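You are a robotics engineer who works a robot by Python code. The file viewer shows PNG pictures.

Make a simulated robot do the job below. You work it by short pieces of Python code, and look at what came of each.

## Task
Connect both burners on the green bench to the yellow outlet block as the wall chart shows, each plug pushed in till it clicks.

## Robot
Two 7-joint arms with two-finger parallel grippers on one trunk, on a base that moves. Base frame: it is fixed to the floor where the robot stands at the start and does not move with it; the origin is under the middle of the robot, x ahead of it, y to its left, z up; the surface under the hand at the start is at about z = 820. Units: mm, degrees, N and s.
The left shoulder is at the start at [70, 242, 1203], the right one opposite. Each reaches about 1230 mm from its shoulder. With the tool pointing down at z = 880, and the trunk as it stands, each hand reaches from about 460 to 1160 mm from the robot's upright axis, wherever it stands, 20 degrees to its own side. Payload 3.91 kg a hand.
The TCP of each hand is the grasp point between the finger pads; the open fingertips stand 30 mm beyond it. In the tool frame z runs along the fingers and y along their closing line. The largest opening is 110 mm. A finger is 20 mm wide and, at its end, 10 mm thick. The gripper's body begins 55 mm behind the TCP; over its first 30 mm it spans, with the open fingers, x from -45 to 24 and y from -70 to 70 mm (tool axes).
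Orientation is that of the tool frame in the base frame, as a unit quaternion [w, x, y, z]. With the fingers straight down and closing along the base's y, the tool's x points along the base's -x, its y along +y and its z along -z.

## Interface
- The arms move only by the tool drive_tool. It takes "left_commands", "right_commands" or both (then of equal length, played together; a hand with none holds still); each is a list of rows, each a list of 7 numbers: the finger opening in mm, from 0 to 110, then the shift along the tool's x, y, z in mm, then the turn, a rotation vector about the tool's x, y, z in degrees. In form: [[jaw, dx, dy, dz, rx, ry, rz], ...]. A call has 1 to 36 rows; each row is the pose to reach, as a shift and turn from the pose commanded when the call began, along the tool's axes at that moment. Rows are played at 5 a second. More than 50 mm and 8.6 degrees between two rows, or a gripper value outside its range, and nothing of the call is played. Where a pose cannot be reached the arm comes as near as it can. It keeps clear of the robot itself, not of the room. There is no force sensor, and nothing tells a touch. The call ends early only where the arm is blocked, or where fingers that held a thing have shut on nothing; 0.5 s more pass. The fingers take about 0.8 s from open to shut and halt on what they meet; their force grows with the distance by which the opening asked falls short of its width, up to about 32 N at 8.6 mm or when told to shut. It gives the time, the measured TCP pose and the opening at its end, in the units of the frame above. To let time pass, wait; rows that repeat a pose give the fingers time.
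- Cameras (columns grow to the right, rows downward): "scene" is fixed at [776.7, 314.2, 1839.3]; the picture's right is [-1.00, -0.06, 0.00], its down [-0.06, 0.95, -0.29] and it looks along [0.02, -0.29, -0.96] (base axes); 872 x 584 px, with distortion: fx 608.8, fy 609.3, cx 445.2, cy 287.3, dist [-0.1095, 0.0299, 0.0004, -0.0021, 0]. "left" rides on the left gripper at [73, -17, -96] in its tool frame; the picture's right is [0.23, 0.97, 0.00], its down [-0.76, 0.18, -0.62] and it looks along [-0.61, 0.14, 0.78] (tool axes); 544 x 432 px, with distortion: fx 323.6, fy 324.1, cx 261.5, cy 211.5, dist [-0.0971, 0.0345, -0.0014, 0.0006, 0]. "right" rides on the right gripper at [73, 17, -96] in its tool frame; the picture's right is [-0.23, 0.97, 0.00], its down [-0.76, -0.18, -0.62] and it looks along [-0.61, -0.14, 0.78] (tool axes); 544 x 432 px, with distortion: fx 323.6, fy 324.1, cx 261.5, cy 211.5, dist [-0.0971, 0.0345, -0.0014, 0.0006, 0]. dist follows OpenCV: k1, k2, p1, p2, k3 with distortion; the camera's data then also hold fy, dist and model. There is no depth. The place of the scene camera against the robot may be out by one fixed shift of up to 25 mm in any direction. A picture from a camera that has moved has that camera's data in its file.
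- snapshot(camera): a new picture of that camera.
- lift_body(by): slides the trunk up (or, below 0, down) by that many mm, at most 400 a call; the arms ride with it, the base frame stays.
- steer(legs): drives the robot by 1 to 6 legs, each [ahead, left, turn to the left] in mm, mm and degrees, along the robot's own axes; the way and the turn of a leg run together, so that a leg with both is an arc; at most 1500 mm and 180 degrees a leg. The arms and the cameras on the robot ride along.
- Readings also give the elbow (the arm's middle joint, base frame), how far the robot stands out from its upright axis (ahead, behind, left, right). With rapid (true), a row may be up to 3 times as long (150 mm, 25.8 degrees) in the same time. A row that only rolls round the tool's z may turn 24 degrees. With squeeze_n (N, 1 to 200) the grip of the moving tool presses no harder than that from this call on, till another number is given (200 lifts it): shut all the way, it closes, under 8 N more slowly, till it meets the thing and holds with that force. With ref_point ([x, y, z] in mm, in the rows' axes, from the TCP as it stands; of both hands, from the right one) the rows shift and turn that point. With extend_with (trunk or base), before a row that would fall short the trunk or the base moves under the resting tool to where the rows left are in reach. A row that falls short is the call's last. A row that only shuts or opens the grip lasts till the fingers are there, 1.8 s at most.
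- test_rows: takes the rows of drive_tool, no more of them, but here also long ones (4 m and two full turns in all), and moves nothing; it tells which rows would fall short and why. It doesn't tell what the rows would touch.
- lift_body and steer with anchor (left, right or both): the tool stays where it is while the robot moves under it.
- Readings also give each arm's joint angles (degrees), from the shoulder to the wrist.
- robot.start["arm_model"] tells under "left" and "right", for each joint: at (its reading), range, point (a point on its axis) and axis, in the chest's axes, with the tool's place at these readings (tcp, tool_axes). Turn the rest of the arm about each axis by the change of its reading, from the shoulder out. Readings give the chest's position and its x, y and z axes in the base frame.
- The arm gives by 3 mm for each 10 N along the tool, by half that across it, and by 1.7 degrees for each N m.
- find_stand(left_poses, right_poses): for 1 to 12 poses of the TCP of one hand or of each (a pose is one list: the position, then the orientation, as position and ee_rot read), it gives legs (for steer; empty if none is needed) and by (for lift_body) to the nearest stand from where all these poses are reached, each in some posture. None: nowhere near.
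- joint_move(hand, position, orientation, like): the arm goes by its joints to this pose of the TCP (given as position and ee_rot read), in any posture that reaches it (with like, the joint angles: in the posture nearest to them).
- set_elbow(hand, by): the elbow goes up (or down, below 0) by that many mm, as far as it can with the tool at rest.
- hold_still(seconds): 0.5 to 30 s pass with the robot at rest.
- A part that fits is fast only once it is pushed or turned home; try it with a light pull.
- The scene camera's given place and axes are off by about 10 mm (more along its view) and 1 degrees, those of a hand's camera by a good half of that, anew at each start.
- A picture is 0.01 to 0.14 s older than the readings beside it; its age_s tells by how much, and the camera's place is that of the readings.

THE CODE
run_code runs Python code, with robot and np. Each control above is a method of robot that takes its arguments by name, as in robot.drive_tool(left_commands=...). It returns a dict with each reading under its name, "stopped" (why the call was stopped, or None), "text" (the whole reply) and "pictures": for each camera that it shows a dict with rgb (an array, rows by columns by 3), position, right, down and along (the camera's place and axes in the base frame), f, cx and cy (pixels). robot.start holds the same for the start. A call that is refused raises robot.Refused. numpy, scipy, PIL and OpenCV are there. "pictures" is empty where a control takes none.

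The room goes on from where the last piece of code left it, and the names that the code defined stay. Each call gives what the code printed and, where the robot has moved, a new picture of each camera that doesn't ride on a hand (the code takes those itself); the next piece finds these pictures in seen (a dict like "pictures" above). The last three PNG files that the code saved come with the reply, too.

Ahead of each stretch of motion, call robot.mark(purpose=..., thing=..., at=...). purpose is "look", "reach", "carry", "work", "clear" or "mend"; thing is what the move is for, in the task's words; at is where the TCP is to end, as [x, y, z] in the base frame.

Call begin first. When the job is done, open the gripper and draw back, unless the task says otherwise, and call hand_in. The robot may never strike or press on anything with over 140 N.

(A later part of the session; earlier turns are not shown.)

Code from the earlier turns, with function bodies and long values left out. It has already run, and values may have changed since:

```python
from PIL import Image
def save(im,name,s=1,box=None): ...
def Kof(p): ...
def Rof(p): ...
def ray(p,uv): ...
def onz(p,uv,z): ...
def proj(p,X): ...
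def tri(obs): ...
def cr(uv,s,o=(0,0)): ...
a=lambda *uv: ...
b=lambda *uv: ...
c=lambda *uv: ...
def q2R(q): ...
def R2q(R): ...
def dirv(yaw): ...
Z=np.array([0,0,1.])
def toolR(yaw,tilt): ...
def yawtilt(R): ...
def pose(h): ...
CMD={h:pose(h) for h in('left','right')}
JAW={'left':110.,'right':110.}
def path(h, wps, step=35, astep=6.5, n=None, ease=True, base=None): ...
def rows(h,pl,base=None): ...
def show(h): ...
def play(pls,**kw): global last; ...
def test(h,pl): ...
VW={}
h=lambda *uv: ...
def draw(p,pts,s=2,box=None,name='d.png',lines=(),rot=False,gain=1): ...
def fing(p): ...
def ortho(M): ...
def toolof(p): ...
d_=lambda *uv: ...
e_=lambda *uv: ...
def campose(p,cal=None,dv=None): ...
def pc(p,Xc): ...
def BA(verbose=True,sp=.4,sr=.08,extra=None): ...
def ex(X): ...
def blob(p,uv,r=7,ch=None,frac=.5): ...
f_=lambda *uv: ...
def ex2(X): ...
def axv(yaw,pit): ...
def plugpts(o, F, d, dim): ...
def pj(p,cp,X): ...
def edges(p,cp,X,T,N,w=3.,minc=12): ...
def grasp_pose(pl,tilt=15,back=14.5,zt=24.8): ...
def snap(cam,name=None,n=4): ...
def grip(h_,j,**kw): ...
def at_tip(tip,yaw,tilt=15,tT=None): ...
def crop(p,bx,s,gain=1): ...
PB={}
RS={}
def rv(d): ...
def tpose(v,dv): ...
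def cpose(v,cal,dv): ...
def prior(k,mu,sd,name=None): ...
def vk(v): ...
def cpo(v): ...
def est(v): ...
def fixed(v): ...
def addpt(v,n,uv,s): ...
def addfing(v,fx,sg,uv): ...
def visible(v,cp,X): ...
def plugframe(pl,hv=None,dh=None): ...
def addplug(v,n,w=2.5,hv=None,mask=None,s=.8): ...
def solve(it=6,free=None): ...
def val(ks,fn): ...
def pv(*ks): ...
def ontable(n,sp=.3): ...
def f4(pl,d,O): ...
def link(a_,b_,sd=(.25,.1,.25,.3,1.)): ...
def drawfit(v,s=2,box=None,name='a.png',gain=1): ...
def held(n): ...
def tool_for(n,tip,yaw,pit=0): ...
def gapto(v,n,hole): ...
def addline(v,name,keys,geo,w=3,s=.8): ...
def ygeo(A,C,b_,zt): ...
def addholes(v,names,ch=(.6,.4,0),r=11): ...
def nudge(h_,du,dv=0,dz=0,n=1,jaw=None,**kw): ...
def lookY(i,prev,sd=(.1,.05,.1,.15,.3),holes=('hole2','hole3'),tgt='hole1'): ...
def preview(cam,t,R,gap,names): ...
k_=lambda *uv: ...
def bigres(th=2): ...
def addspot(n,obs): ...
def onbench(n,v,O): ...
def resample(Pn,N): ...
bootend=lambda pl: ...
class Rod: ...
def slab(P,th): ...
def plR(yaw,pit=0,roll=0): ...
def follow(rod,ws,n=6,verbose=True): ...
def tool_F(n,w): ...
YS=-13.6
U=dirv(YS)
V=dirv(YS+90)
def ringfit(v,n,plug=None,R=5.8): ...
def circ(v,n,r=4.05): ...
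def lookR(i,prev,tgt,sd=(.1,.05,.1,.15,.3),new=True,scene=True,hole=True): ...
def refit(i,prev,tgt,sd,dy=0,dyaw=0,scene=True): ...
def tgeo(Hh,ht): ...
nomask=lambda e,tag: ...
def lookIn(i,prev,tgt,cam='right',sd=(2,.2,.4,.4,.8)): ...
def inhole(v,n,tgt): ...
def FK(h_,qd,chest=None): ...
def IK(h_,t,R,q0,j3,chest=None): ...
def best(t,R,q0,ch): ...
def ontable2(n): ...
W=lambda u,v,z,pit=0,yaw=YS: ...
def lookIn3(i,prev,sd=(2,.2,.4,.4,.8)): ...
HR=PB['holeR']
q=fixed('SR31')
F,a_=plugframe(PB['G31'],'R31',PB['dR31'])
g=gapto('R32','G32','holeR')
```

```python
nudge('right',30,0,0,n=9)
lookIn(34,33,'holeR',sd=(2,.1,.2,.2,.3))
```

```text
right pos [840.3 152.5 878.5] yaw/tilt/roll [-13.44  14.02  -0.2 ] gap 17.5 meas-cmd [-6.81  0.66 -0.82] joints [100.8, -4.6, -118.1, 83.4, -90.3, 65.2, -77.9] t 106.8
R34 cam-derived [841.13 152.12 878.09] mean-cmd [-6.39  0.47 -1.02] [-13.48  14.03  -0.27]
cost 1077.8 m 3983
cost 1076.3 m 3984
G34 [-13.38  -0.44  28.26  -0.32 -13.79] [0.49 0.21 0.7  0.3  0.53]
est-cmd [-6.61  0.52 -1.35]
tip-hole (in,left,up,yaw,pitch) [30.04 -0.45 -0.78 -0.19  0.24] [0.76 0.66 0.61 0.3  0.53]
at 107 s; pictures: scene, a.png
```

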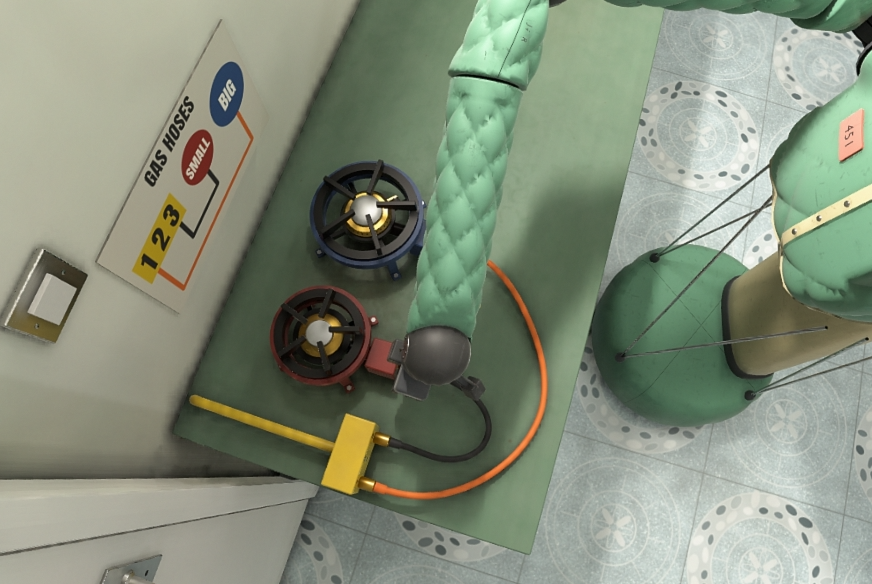

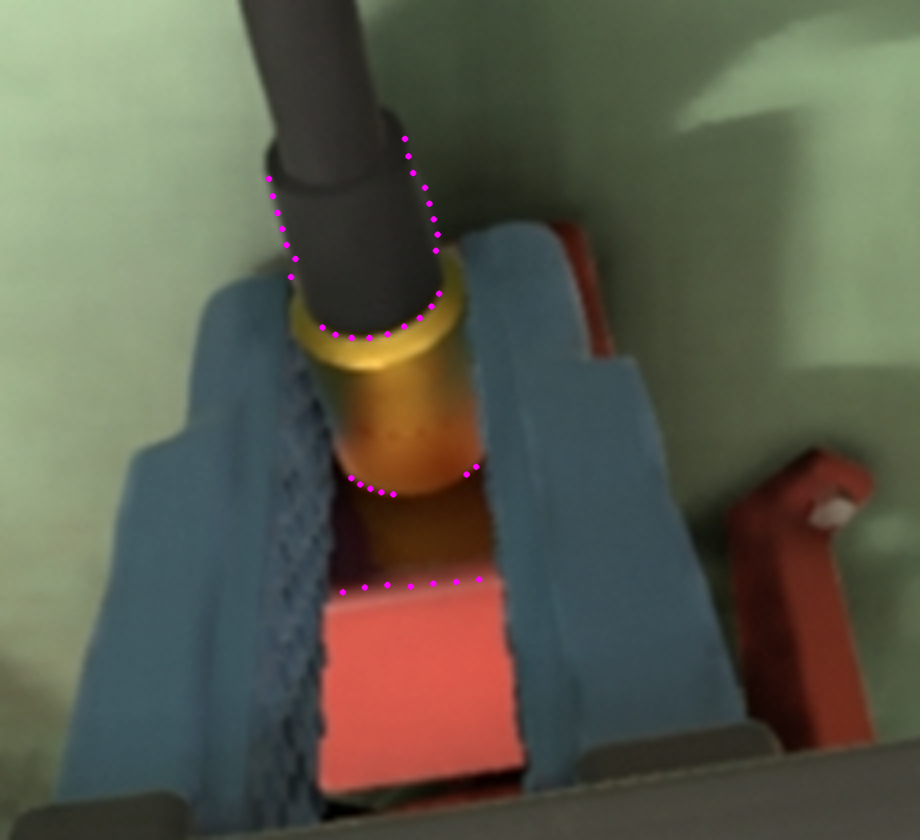

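```python
robot.mark(purpose='work',thing='light pull on the plug in the SMALL burner',at=list(map(float,est('R34')[0])))
nudge('right',-10,0,0,n=3)
lookIn(35,34,'holeR',sd=(2,.1,.2,.2,.3))
```

```text
right pos [840.  152.5 878. ] yaw/tilt/roll [-13.45  14.82  -0.1 ] gap 17.5 meas-cmd [ 2.61 -1.69 -1.32] joints [101.1, -4.7, -118.3, 84.1, -91.1, 65.0, -76.7] t 107.5
R35 cam-derived [840.4  152.5  876.71] mean-cmd [ 2.81 -1.69 -1.96] [-13.46  14.8   -0.06]
cost 1102.3 m 4034
cost 1091.3 m 4032
G35 [-13.44  -0.44  28.32  -0.37 -13.73] [0.49 0.21 0.7  0.3  0.51]
est-cmd [ 2.75 -1.68 -2.06]
tip-hole (in,left,up,yaw,pitch) [30.04 -0.31 -0.85 -0.21  1.07] [0.76 0.65 0.59 0.29 0.51]
at 108 s; pictures: scene, a.png
```

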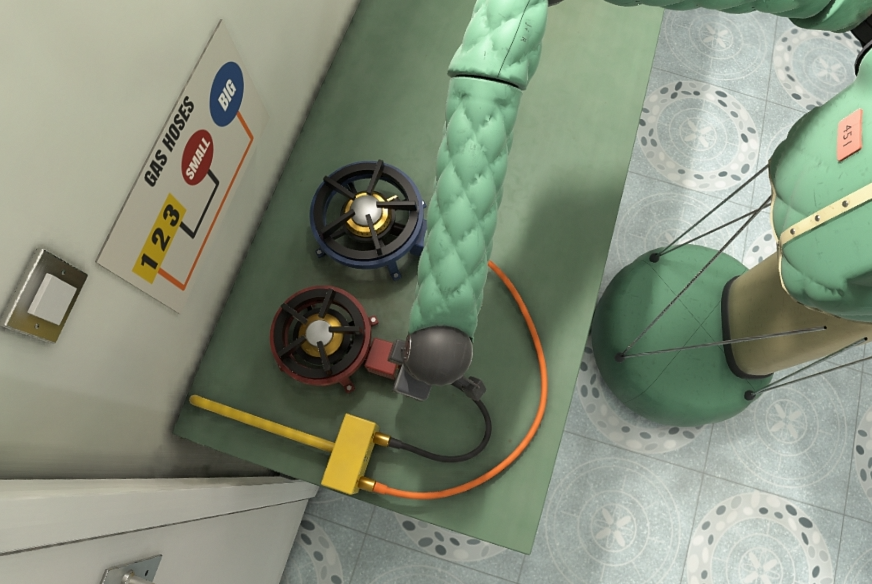

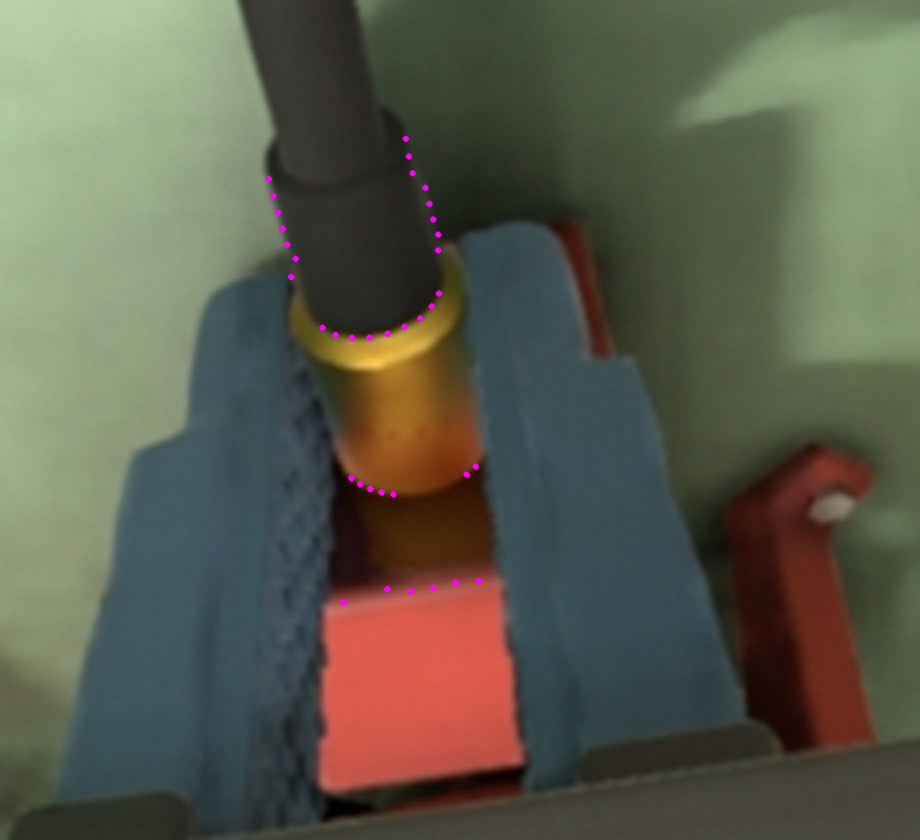

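```python
end=np.array([715,90,1040.])
robot.mark(purpose='clear',thing='black hose plug in the SMALL burner',at=list(end))
p0,Rc=CMD['right'];p1=p0+3*U;JAW['right']=38
play({'right':[(p1,Rc,25),(p1,Rc,38)]+path('right',[(p1-Rc[:,2]*45-6*U,Rc,45),(end,toolR(-12,15),110)],base=(p1,Rc))})
snap('scene','SE');snap('right','RE')
save(VW['RE']['rgb'],'r.png',2.5,(0,0,544,330))
q=fixed('SE');ims=[]
for n in('hole1','hole3','holeR','holeB'):
    u=np.round(proj(q,PB[n])).astype(int);draw(q,proj(q,[PB[n],PB[n]-25*U]),8,(u[0]-25,u[1]-25,u[0]+45,u[1]+30),'t.png');ims.append(np.array(Image.open('t.png')))
import os;os.remove('t.png')
Image.fromarray(np.vstack([np.hstack(ims[:2]),np.hstack(ims[2:])])).save('a.png')
```

```text
right pos [ 712.9   88.9 1038.4] yaw/tilt/roll [-11.92  15.13   0.08] gap 109.5 meas-cmd [-2.1 -1.1 -1.6] joints [115.2, 4.9, -111.1, 108.1, -86.0, 70.6, -67.7] t 110.3
RE cam-derived [ 714.14   88.76 1039.62] mean-cmd [-1.48 -1.17 -0.99] [-11.97  15.18   0.09]
at 110 s; pictures: scene, r.png, a.png
```

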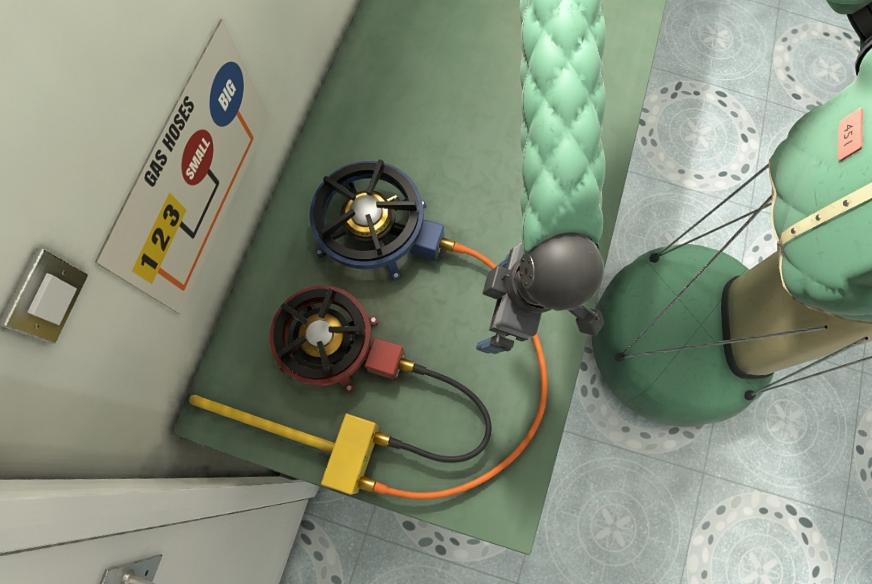

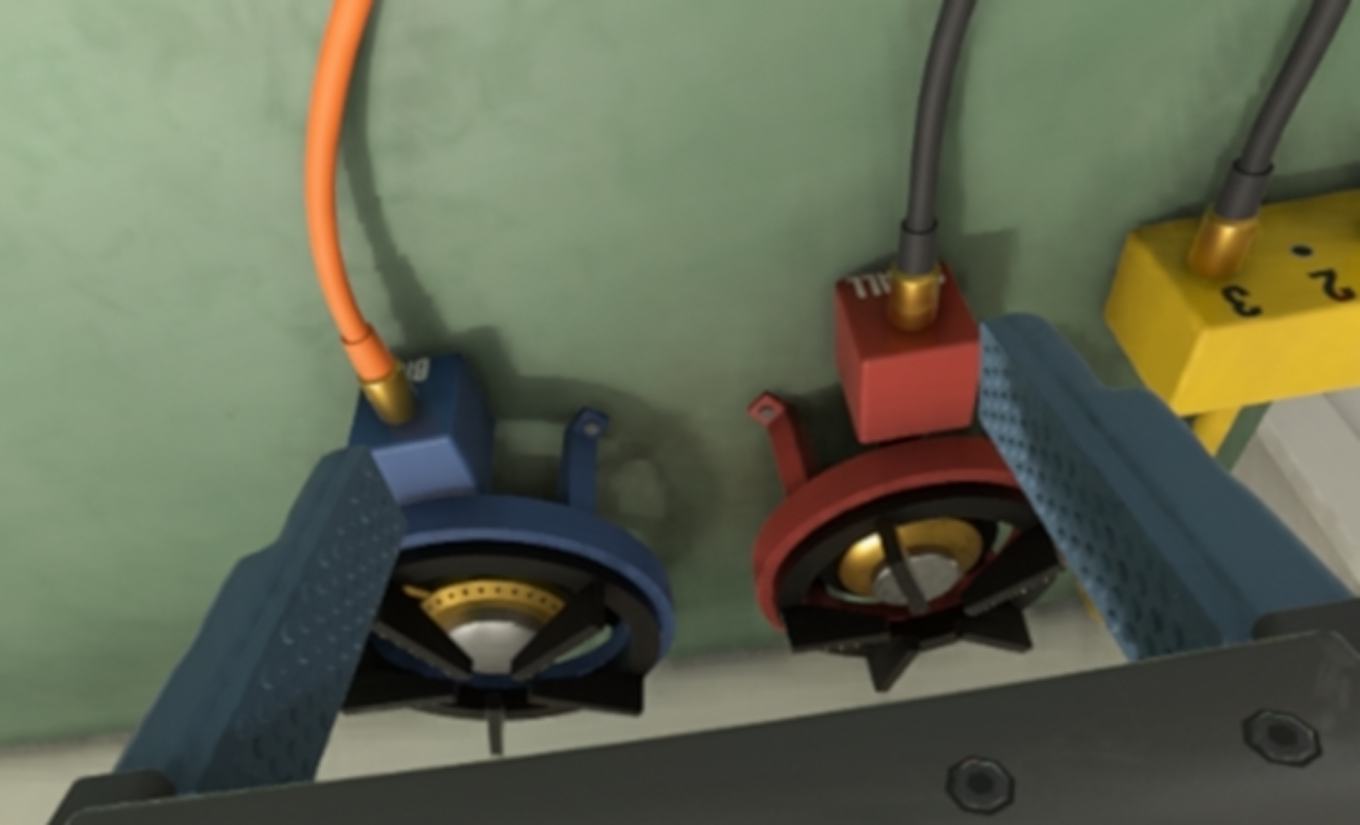

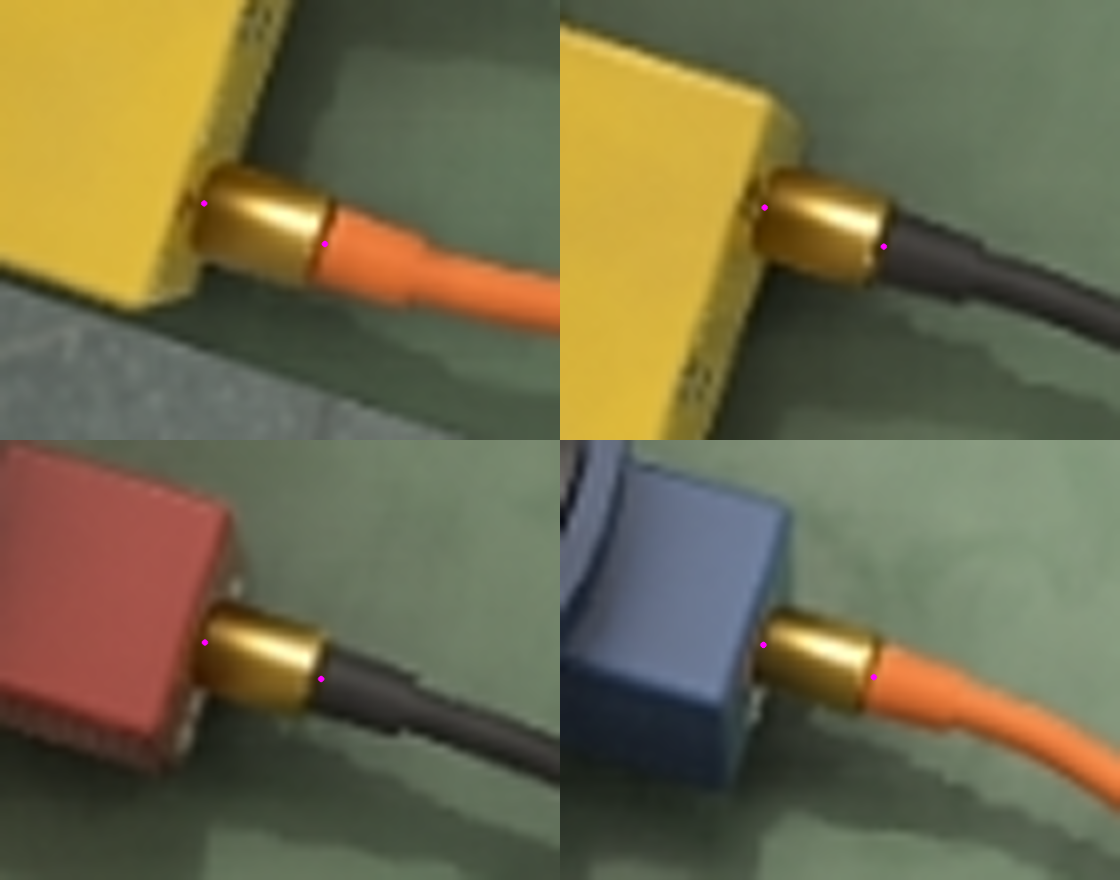

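Request:
hand_in()

```text
Handed in.
```

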